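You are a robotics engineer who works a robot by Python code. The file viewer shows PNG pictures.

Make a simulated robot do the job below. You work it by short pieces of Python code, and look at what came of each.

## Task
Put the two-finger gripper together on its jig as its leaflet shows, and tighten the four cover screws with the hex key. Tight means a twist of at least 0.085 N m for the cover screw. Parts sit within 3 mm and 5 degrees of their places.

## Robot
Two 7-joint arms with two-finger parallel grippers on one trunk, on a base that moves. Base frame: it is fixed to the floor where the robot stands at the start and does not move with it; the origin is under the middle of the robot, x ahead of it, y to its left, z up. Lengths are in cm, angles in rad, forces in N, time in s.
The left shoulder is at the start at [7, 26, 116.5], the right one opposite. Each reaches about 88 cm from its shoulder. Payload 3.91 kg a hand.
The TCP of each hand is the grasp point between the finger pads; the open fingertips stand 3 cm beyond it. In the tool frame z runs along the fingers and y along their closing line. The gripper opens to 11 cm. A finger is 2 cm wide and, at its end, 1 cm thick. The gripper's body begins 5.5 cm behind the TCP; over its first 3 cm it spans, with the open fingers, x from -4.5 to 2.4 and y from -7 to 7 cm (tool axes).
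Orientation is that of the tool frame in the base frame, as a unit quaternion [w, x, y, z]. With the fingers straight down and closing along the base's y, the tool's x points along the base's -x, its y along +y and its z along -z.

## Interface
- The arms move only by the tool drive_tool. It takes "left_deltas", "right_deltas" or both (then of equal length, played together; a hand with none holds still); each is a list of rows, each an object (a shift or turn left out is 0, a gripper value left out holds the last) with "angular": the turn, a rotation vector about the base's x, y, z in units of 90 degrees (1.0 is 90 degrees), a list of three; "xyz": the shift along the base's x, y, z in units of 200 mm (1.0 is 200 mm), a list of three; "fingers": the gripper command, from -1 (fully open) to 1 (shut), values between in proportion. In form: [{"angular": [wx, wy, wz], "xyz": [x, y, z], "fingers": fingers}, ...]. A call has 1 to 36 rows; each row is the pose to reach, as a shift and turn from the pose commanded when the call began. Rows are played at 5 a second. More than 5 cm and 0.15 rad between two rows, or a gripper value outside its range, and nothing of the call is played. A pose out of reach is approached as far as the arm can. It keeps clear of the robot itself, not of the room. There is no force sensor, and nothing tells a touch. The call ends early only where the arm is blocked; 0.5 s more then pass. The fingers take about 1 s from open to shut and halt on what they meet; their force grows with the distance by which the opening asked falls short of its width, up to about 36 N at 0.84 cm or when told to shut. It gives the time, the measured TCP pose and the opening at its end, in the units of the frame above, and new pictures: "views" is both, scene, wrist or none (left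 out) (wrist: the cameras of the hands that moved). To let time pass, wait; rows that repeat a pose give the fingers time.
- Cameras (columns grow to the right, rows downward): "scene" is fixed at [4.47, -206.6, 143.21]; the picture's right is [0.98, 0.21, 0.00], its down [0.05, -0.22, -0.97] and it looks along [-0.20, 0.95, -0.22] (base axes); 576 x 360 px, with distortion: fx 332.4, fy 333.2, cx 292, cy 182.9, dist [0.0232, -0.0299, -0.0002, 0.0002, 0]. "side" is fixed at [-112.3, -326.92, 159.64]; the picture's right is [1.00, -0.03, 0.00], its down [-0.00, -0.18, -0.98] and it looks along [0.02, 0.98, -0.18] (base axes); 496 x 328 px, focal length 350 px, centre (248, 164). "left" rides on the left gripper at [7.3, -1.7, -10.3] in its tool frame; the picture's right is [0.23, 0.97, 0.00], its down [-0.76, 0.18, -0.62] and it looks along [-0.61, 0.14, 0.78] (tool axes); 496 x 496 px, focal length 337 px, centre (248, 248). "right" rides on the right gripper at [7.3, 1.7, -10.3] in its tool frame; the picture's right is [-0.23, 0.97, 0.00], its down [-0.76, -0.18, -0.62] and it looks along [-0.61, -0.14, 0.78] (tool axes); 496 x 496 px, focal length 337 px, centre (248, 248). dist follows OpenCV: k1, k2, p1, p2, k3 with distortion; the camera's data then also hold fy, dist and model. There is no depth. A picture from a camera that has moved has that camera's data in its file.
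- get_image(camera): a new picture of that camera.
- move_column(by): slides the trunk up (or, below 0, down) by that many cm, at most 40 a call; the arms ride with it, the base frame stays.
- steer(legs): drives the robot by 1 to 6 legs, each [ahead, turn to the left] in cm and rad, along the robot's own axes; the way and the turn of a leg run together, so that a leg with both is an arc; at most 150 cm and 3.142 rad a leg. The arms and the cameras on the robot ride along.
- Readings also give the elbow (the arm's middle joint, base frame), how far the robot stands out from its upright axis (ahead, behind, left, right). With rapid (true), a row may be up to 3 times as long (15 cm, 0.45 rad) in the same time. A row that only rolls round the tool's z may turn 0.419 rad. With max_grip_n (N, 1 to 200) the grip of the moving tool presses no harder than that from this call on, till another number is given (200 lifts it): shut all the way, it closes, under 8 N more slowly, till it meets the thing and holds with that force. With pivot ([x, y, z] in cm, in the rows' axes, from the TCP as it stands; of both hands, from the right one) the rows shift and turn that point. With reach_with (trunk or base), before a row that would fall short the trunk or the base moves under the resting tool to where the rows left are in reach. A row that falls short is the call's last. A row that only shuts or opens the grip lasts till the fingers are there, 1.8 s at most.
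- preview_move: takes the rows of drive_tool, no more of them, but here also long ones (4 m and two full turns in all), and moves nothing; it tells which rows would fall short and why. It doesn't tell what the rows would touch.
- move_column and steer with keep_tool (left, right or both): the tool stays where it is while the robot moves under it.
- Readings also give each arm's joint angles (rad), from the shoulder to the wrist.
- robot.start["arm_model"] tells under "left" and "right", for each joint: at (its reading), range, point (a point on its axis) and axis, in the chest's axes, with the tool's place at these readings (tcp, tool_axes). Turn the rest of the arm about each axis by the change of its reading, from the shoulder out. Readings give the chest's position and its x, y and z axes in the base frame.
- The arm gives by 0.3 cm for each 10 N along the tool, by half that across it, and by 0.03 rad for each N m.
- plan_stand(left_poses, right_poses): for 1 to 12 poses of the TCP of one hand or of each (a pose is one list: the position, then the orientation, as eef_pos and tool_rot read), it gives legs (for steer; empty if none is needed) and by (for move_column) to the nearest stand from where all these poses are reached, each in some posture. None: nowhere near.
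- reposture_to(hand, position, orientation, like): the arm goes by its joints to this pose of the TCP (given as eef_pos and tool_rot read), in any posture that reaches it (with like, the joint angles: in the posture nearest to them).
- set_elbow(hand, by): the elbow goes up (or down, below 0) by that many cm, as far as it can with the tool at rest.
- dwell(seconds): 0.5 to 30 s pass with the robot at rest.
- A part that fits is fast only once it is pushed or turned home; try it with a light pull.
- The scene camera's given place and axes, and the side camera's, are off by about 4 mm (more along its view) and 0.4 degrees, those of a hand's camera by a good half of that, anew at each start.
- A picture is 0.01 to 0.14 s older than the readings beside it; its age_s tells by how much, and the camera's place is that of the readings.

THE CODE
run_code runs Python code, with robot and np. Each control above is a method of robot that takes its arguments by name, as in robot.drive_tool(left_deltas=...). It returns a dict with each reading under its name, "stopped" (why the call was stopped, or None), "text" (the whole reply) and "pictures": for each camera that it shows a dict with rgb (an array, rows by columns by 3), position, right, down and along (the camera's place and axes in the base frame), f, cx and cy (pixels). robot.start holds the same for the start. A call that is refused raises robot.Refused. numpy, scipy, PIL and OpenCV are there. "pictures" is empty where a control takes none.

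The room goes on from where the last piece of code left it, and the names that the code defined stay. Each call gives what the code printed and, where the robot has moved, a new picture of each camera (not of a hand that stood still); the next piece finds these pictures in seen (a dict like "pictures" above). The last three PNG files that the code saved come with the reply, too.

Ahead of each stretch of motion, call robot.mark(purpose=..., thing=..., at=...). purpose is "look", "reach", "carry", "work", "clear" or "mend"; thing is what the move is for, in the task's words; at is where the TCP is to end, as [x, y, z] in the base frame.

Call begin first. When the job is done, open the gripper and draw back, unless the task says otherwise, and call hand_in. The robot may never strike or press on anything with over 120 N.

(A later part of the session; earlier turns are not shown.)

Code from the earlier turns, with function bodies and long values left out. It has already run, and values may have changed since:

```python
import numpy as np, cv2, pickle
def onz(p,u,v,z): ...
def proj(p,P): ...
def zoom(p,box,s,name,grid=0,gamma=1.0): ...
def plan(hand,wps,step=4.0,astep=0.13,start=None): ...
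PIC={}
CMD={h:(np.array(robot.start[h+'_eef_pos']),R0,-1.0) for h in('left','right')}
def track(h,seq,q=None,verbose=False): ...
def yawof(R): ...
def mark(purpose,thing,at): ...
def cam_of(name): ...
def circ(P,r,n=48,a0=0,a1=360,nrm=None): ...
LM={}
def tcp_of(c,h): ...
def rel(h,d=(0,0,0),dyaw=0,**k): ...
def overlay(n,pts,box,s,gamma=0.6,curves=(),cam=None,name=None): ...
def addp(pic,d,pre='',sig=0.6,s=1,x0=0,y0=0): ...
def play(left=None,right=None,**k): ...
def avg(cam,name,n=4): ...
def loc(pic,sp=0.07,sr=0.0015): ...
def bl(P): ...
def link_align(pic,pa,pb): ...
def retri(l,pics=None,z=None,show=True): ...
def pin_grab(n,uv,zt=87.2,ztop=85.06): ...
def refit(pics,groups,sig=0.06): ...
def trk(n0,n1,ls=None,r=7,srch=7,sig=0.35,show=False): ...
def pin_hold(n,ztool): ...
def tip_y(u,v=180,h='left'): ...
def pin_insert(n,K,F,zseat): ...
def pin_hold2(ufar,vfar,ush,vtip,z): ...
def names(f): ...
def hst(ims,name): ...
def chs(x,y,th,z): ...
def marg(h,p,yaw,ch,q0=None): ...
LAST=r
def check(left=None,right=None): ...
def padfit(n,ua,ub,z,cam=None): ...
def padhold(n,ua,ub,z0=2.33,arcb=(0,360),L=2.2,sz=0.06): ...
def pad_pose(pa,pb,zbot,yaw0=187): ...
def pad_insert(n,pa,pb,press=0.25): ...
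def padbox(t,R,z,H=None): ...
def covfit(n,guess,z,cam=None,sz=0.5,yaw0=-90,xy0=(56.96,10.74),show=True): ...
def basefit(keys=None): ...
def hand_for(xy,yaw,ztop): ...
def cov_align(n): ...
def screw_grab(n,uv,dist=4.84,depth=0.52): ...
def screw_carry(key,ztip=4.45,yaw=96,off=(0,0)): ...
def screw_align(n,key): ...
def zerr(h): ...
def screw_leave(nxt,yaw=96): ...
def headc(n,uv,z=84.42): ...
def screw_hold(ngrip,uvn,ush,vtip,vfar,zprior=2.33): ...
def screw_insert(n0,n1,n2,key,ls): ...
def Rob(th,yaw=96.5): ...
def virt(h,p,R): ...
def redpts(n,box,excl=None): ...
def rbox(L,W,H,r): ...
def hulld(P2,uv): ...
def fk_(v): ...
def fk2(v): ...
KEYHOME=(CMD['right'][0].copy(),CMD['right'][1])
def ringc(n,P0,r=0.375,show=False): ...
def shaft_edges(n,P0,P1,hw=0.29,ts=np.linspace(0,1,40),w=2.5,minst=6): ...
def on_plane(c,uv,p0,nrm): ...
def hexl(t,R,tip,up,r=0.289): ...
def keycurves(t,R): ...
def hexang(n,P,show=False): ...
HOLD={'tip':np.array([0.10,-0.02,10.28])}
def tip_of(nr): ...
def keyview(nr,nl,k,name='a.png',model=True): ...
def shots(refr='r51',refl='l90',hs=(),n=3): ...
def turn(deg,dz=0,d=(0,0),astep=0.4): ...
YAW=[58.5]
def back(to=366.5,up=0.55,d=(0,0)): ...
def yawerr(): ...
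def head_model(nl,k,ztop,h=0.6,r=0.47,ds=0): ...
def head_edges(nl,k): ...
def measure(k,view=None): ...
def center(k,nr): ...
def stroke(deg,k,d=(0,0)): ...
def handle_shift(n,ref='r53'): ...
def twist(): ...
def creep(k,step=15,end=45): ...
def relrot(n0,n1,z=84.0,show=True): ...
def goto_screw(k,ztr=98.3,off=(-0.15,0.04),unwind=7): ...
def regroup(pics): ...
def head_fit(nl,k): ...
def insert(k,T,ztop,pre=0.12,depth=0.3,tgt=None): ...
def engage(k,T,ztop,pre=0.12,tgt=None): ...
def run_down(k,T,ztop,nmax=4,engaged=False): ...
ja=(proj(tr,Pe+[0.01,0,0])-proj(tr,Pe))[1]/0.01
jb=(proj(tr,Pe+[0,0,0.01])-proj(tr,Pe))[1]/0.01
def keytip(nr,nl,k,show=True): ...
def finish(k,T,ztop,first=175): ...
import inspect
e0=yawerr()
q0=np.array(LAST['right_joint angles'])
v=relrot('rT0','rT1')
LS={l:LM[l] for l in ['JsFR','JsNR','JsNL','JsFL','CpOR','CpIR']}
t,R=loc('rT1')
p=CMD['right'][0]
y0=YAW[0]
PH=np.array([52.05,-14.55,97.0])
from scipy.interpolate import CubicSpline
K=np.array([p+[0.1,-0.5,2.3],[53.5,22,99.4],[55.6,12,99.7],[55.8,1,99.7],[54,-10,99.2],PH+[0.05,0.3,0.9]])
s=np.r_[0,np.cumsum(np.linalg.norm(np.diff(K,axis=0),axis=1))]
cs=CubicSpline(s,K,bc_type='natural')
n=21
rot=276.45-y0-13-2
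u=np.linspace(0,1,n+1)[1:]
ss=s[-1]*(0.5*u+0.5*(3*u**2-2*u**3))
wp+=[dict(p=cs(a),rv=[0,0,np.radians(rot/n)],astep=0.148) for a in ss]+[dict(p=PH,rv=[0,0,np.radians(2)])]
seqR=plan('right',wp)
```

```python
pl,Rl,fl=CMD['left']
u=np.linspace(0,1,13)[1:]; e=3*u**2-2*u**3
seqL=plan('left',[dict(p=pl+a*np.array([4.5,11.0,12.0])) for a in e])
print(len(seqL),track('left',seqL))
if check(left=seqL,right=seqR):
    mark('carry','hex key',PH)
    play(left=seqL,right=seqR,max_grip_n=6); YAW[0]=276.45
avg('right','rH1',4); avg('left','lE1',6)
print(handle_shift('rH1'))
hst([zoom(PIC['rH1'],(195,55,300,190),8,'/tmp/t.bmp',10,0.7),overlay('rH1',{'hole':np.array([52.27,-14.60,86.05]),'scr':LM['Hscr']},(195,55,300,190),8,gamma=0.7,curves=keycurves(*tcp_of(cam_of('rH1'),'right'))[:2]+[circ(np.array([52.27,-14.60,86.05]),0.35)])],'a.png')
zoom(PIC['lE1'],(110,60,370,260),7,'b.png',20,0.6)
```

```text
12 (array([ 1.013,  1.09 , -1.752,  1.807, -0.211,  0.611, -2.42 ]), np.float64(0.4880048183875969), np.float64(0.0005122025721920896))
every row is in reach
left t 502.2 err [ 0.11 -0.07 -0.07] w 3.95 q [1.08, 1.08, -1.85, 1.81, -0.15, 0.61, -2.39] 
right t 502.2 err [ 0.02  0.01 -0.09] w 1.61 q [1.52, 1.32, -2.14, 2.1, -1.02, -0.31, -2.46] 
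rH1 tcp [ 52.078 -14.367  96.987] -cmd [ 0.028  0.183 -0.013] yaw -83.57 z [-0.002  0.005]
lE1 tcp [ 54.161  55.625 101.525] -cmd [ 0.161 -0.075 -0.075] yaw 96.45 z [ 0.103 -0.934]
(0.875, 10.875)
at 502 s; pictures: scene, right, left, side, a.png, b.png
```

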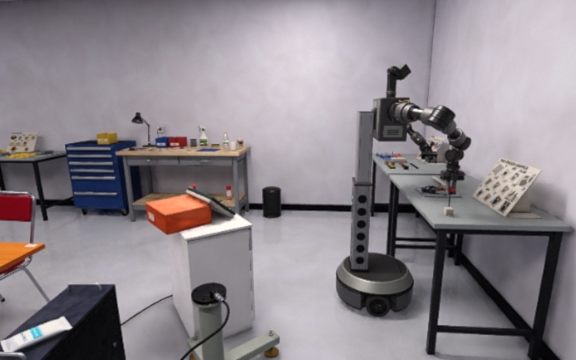

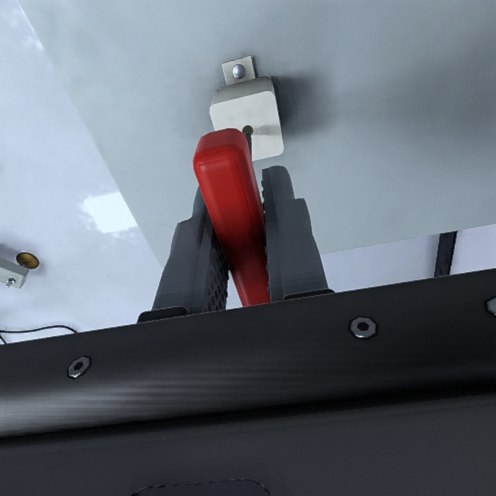

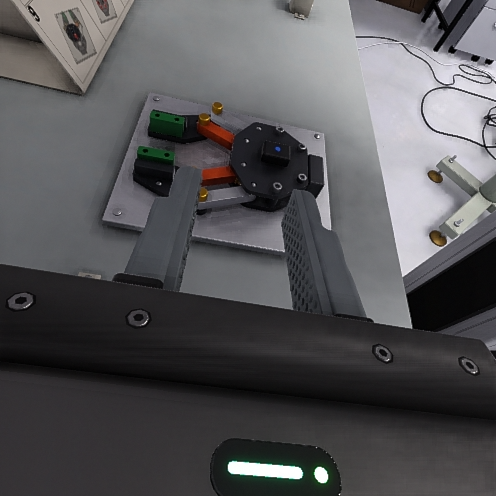

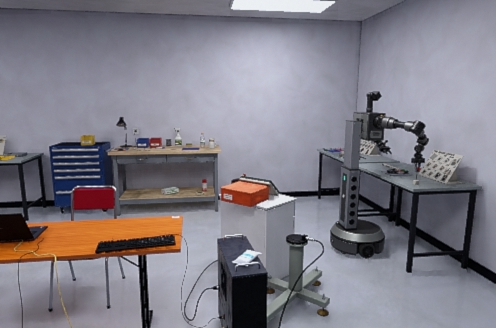

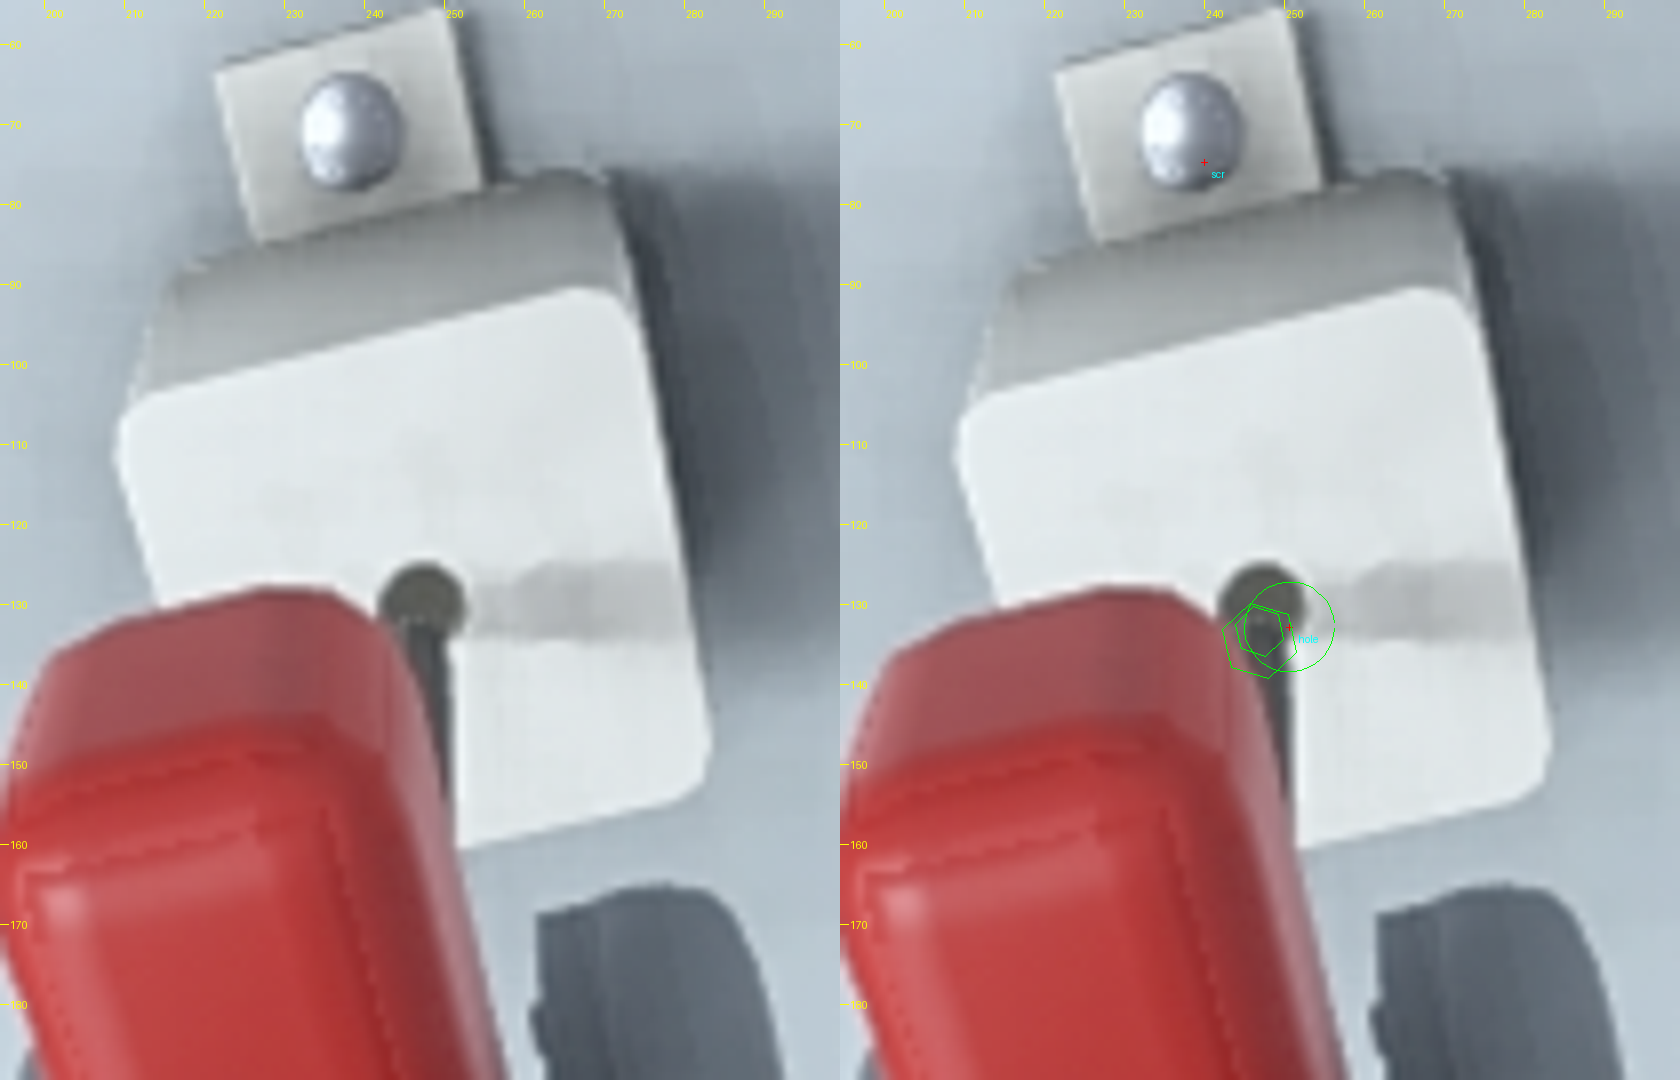

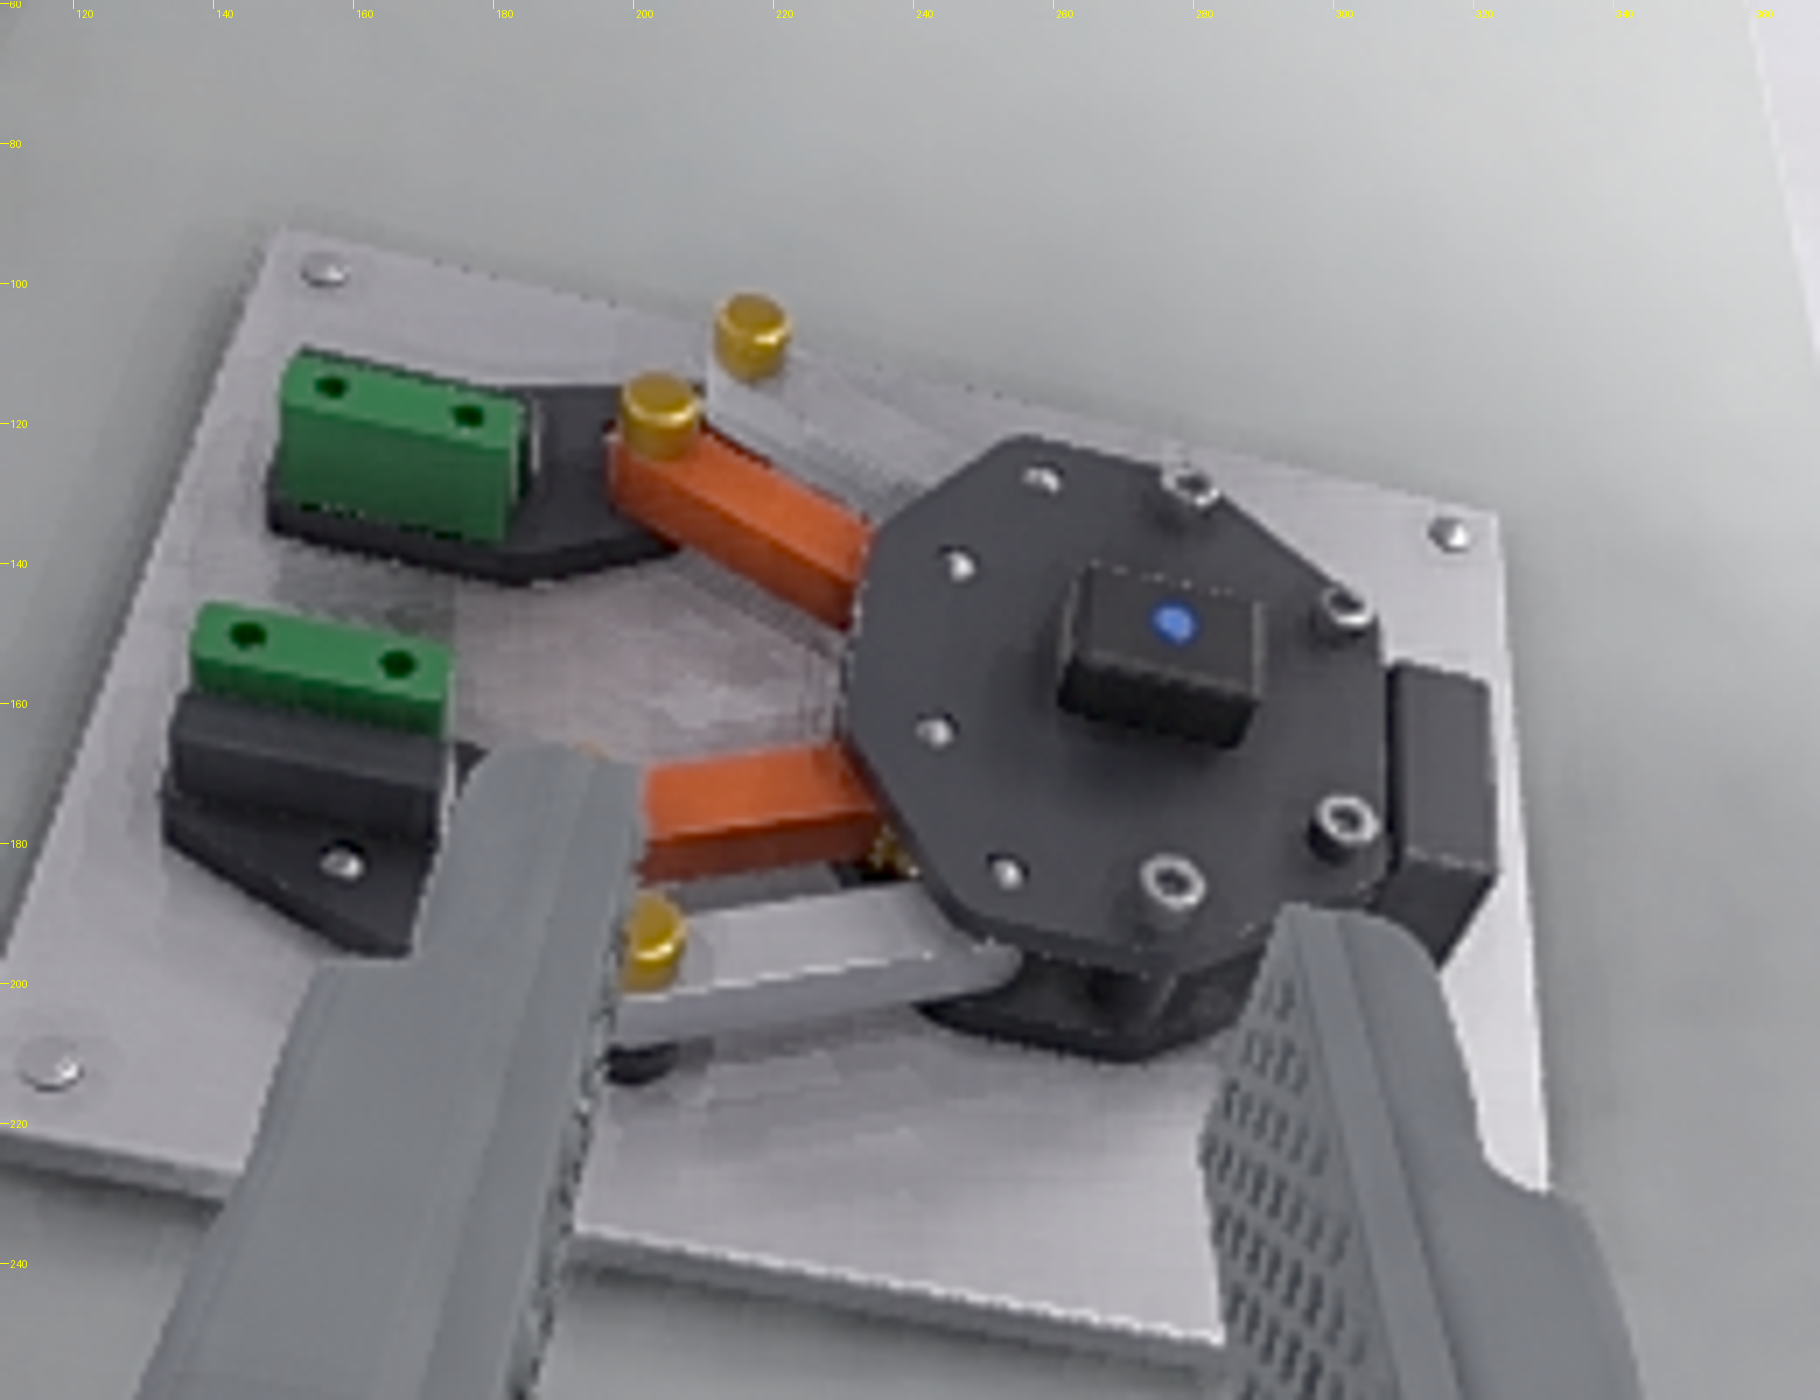

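```python
c=cam_of('rH1'); t,R=tcp_of(c,'right')
for z in (85.9,86.05,86.2): print('hole',z,onz(c,247.25,130.1,z))
HOLD['tip']=np.array([-0.05,0.0,9.95]); T=t+R.apply(HOLD['tip']); print('tip',T,proj(c,T))
for tz in (9.85,9.95,10.05): print(tz,onz(c,247.0,135.0,t[2]-tz), R.inv().apply(onz(c,247.0,135.0,t[2]-tz)-t))
hst([zoom(PIC['rH1'],(235,118,262,150),24,'/tmp/t.bmp',10,0.45),overlay('rH1',[],(235,118,262,150),24,gamma=0.45,curves=keycurves(t,R)[:2]+[circ(onz(c,247.25,130.1,86.05),0.35)])],'a.png')
print(handle_shift('r50'),handle_shift('rH1'),ja,jb)
print(tcp_of(cam_of('r50'),'right')[0])
```

```text
hole 85.9 [ 52.07  -14.453  85.9  ]
hole 86.05 [ 52.077 -14.402  86.05 ]
hole 86.2 [ 52.084 -14.35   86.2  ]
tip [ 52.064 -14.37   87.037] [246.868 135.319]
9.85 [ 52.079 -14.316  87.137] [0.002 0.021 9.85 ]
9.95 [ 52.074 -14.352  87.037] [-0.033  0.012  9.95 ]
10.05 [ 52.069 -14.388  86.937] [-0.068  0.003 10.05 ]
(0.125, 1.25) (0.875, 10.875) -32.36162408463343 -11.363784510804464
[ 52.1   -14.706  92.736]
at 502 s; pictures: a.png
```

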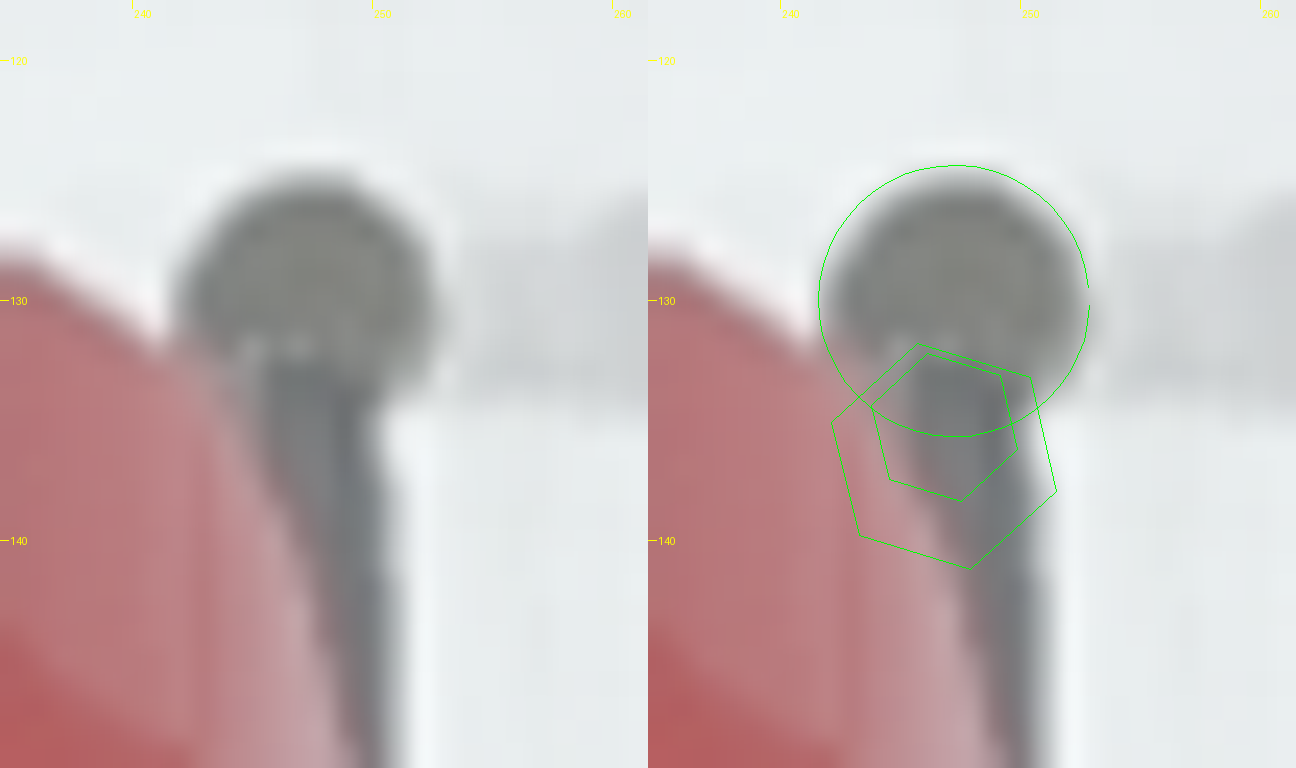

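```python
mark('carry','hex key',[52.06,-14.59,92.5])
play(right=plan('right',[rel('right',(0.01,-0.04,-0.5)),rel('right',(0.01,-0.04,-1.6),step=0.4)]),max_grip_n=6)
avg('right','rH2',3); print(handle_shift('rH2'))
c=cam_of('rH2'); t,R=tcp_of(c,'right')
hst([zoom(PIC['rH2'],(195,55,300,190),7,'/tmp/t.bmp',10,0.7),zoom(PIC['rH2'],(235,122,262,154),24,'/tmp/t.bmp',10,0.45)],'a.png')
```

```text
right t 503.4 err [ 0.19  0.07 -0.13] w 1.61 q [1.47, 1.3, -2.15, 2.06, -0.96, -0.32, -2.49] 
rH2 tcp [ 52.227 -14.474  95.23 ] -cmd [ 0.167  0.116 -0.17 ] yaw -83.60 z [-0.002  0.003]
(0.875, 10.875)
at 503 s; pictures: scene, right, side, a.png
```

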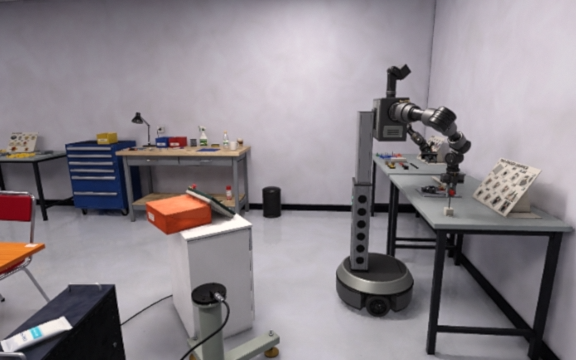

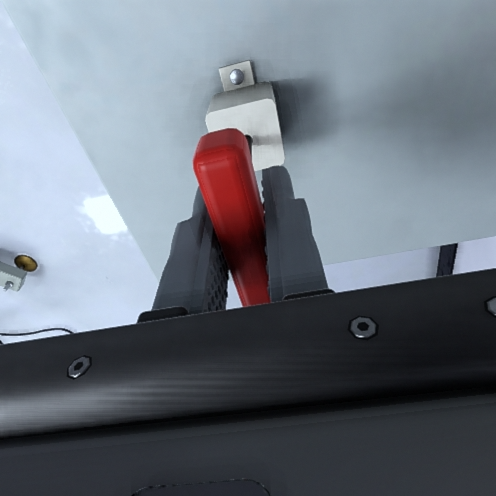

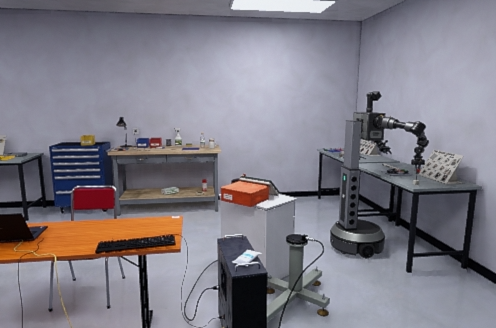

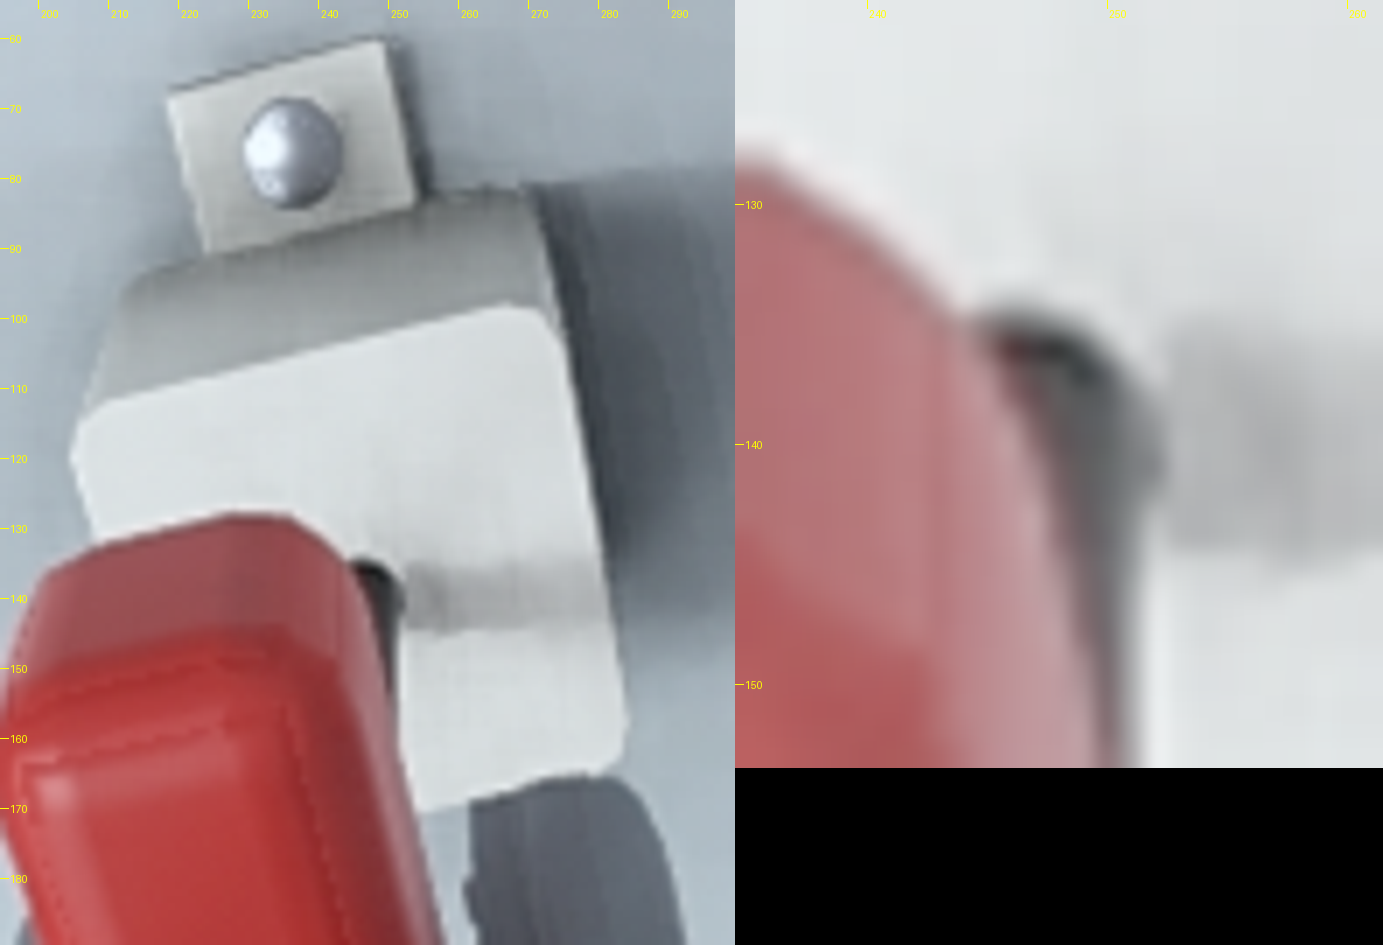

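```python
p=CMD['right'][0]
play(right=plan('right',[dict(p=[p[0]-0.04,p[1]+0.01,93.0],step=0.8),dict(p=[p[0]-0.04,p[1]+0.01,92.42],step=0.3)]),max_grip_n=6)
avg('right','rH3',3); print(handle_shift('rH3'))
hst([zoom(PIC[n],(195,55,300,190),7,'/tmp/t.bmp',10,0.7) for n in ('rH3','r50')],'a.png')
```

```text
right t 504.9 err [ 0.17  0.06 -0.12] w 1.61 q [1.38, 1.26, -2.16, 1.99, -0.87, -0.34, -2.53] 
rH3 tcp [ 52.19  -14.627  92.299] -cmd [ 0.17  -0.047 -0.121] yaw -83.63 z [-0.002  0.004]
(0.875, 11.125)
at 505 s; pictures: scene, right, side, a.png
```

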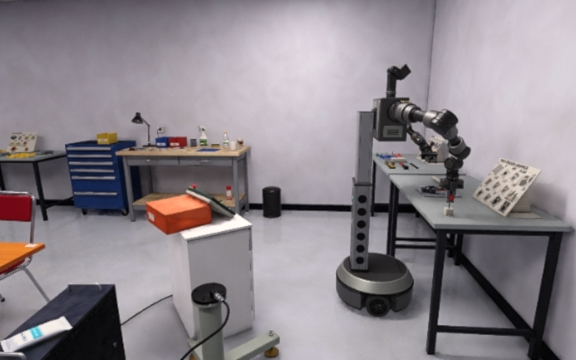

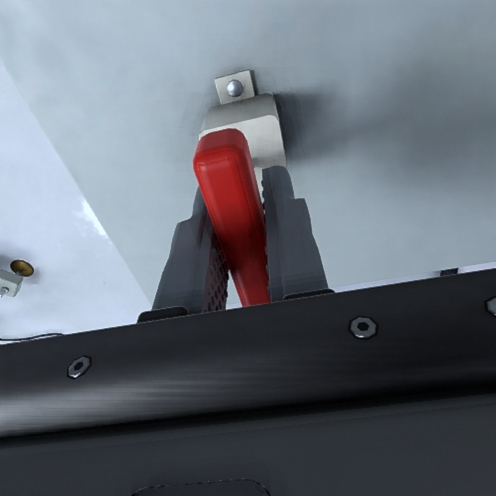

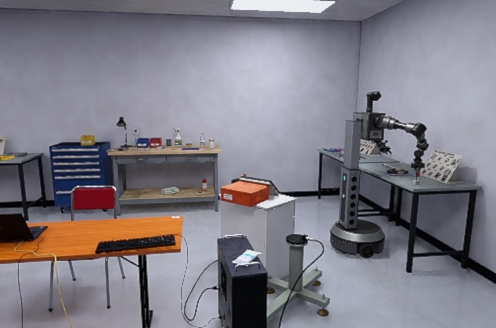

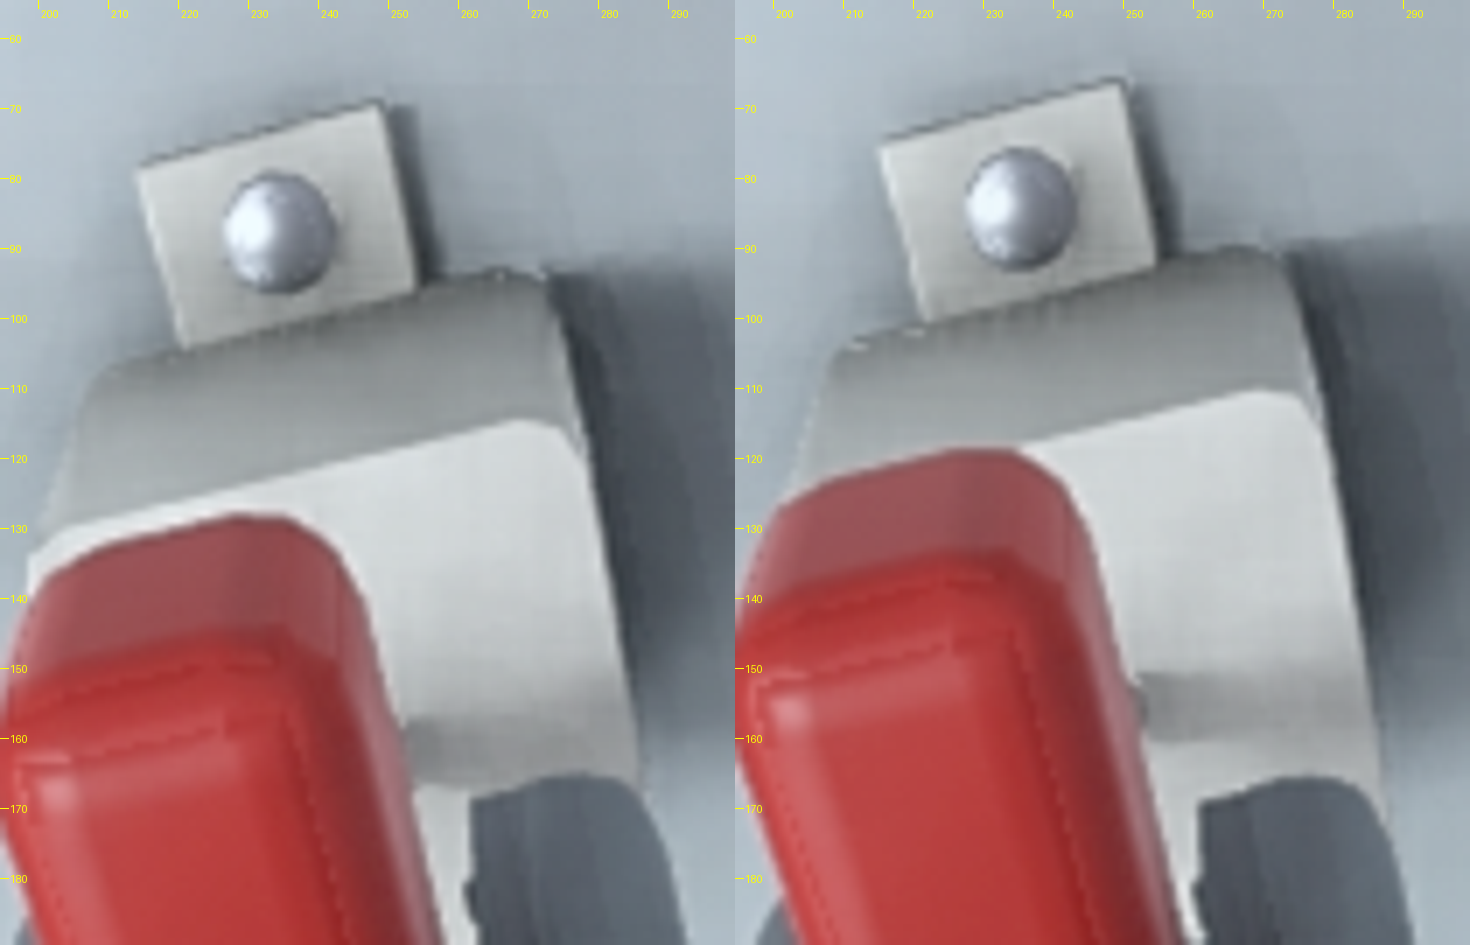

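```python
p=CMD['right'][0]; PE=p+[0,1.0,15]
seq=plan('right',[dict(w=4.5),dict(p=p+[0,0,1.5],w=5.5),dict(p=p+[0,0,5],w=7),dict(p=p+[0,0.3,9],w=8),dict(p=p+[0,0.8,13],w=8),dict(p=PE,w=8)])
print(len(seq),track('right',seq))
if check(right=seq):
    mark('clear','hex key',PE); play(right=seq)
avg('right','rE1',4); avg('left','lE2',8)
zoom(PIC['rE1'],(150,20,340,240),4,'a.png',20,0.8)
sc=robot.get_image(camera='scene')['pictures']['scene']; zoom(sc,(360,120,560,240),8,'b.png',20,0.8)
```

```text
8 (array([ 1.889,  1.385, -2.126,  2.309, -1.351, -0.119, -2.257]), np.float64(0.11481226644185316), np.float64(0.004450377124899815))
every row is in reach
right t 507.5 err [ 0.13 -0.1  -0.02] w 7.99 q [1.73, 1.4, -1.94, 2.3, -1.39, -0.12, -2.27] 
rE1 tcp [ 52.003 -13.561 107.298] -cmd [-0.017  0.019 -0.122] yaw -83.65 z [-0.001  0.003]
lE2 tcp [ 54.163  55.624 101.505] -cmd [ 0.163 -0.076 -0.095] yaw 96.42 z [ 0.103 -0.934]
at 507 s; pictures: scene, right, side, a.png, b.png
```

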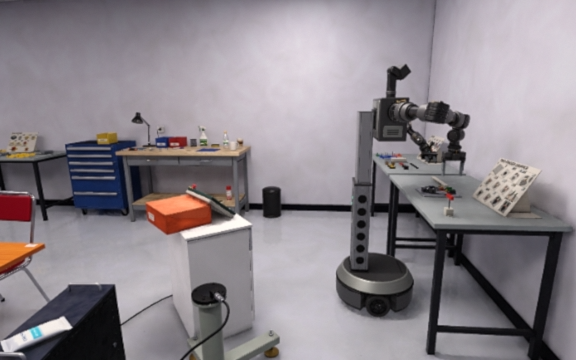

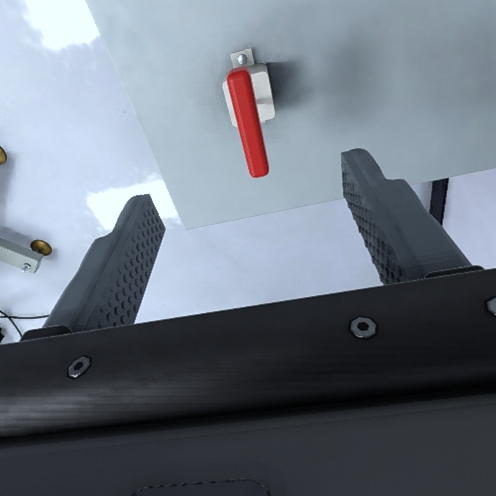

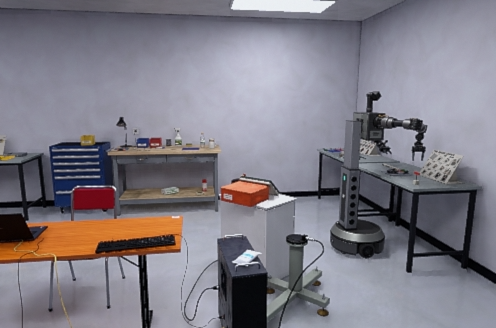

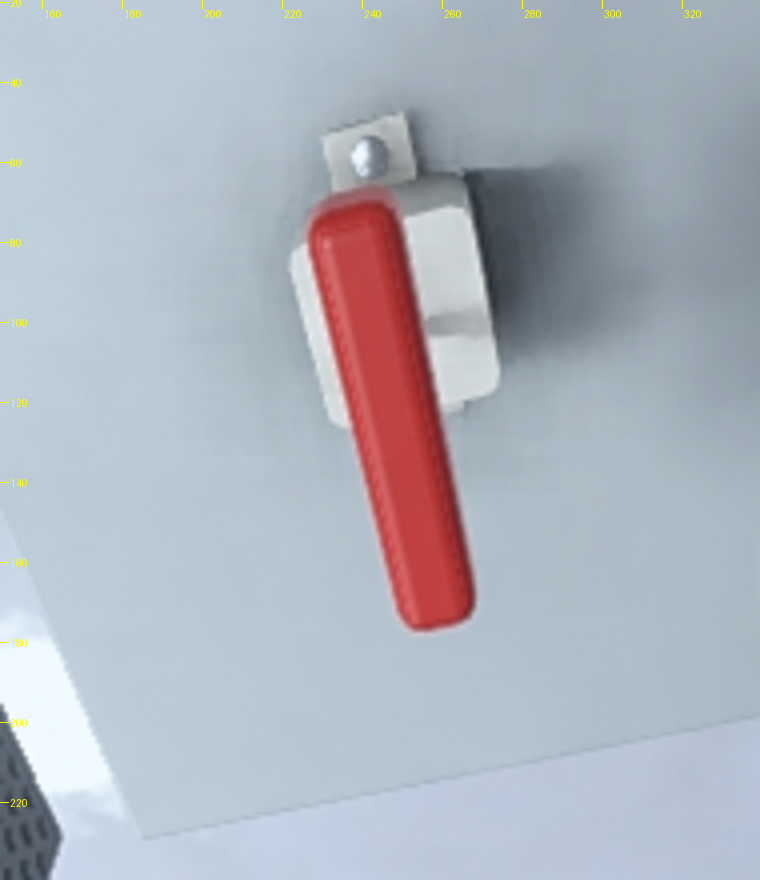

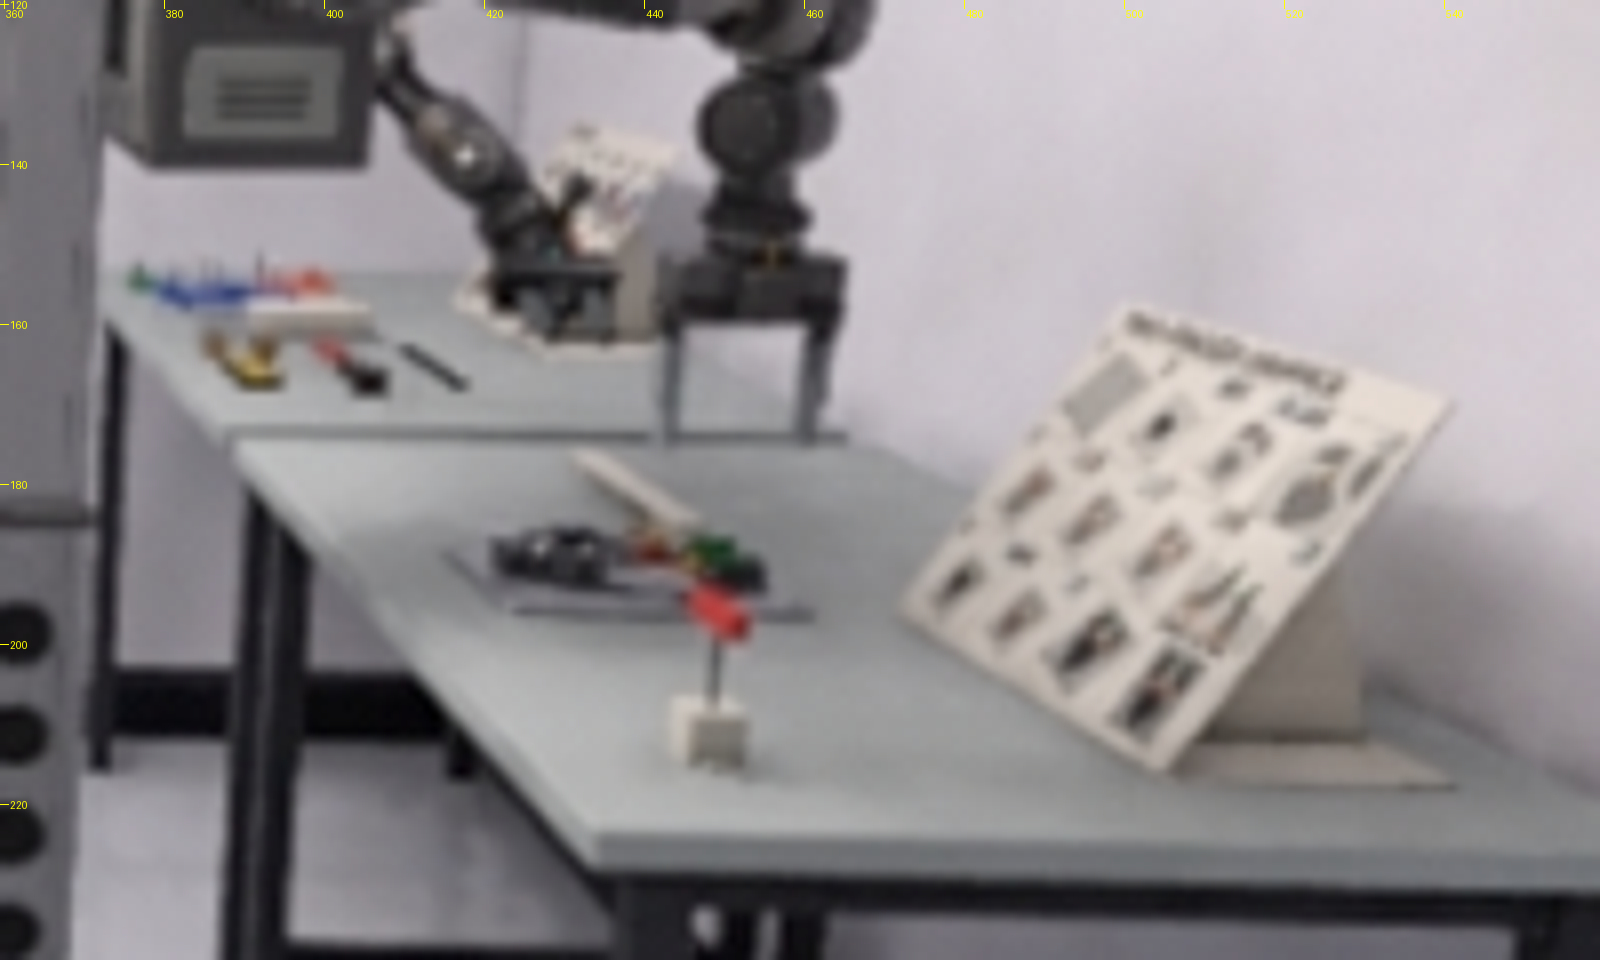

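```python
import os
print([f for f in sorted(os.listdir('.')) if not f.endswith('.pkl')])
# pictures that look most squarely at the leaflet
Lc=np.array([86,18,93.]); best=[]
for n,p in PIC.items():
    try:
        if p['rgb'].shape[0]!=496: continue
        uv=proj(p,Lc); d=np.linalg.norm(Lc-p['position'])
        if (Lc-p['position'])@p['along']>0 and 60<uv[0]<440 and 30<uv[1]<260: best.append((round(d,1),n,uv.round().tolist()))
    except Exception as e: pass
print(sorted(best)[:12])
s0=robot.start['pictures']['scene']
hst([zoom(s0,(360,120,560,240),4,'/tmp/t.bmp',20,0.8),zoom(sc,(360,120,560,240),4,'/tmp/t.bmp',20,0.8)],'b.png')
if best: hst([zoom(PIC[n],(0,0,496,330),1,'/tmp/t.bmp',100,1.0) for d,n,uv in sorted(best)[:3]],'a.png')
```

```text
['.link', '.mark', '.new', '.shown', 'a.png', 'b.png', 'c.png', 'lib.py', 'lib2.py', 'lib3.py', 'lib4.py', 'lib5.py', 'lib6.py', 'lib7.py', 'lib8.py', 'now.json', 'pics', 'printed.txt']
[(np.float64(32.8), 'r3', [266.0, 81.0]), (np.float64(46.0), 'r2', [259.0, 256.0])]
at 507 s; pictures: b.png, a.png
```

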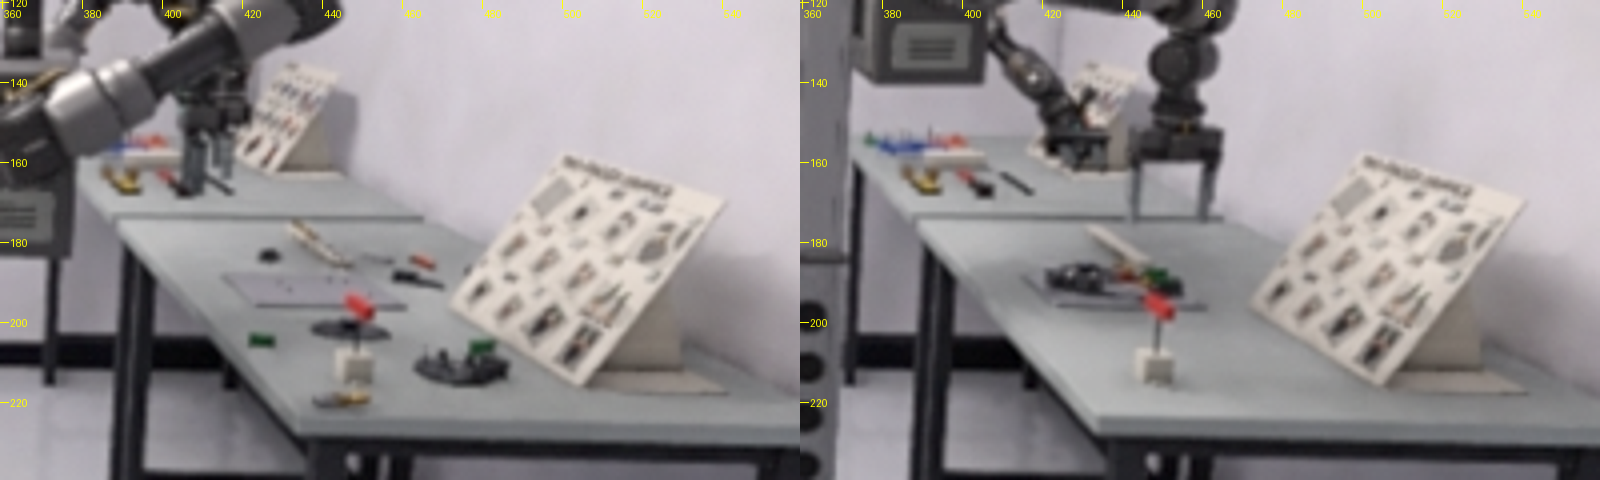

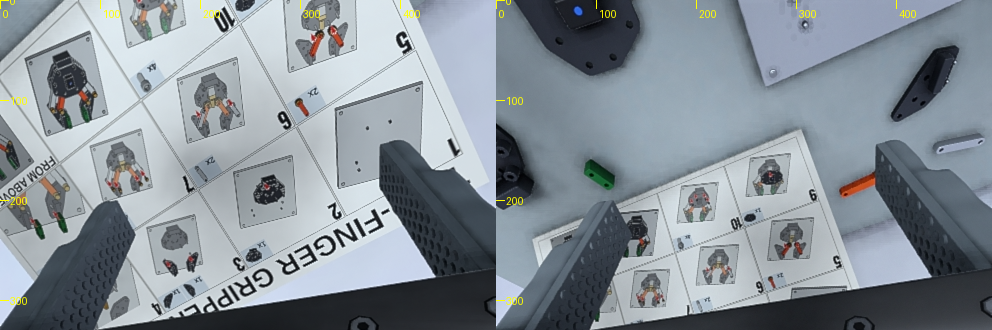

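Request:
hand_in()

```text
Handed in.
```

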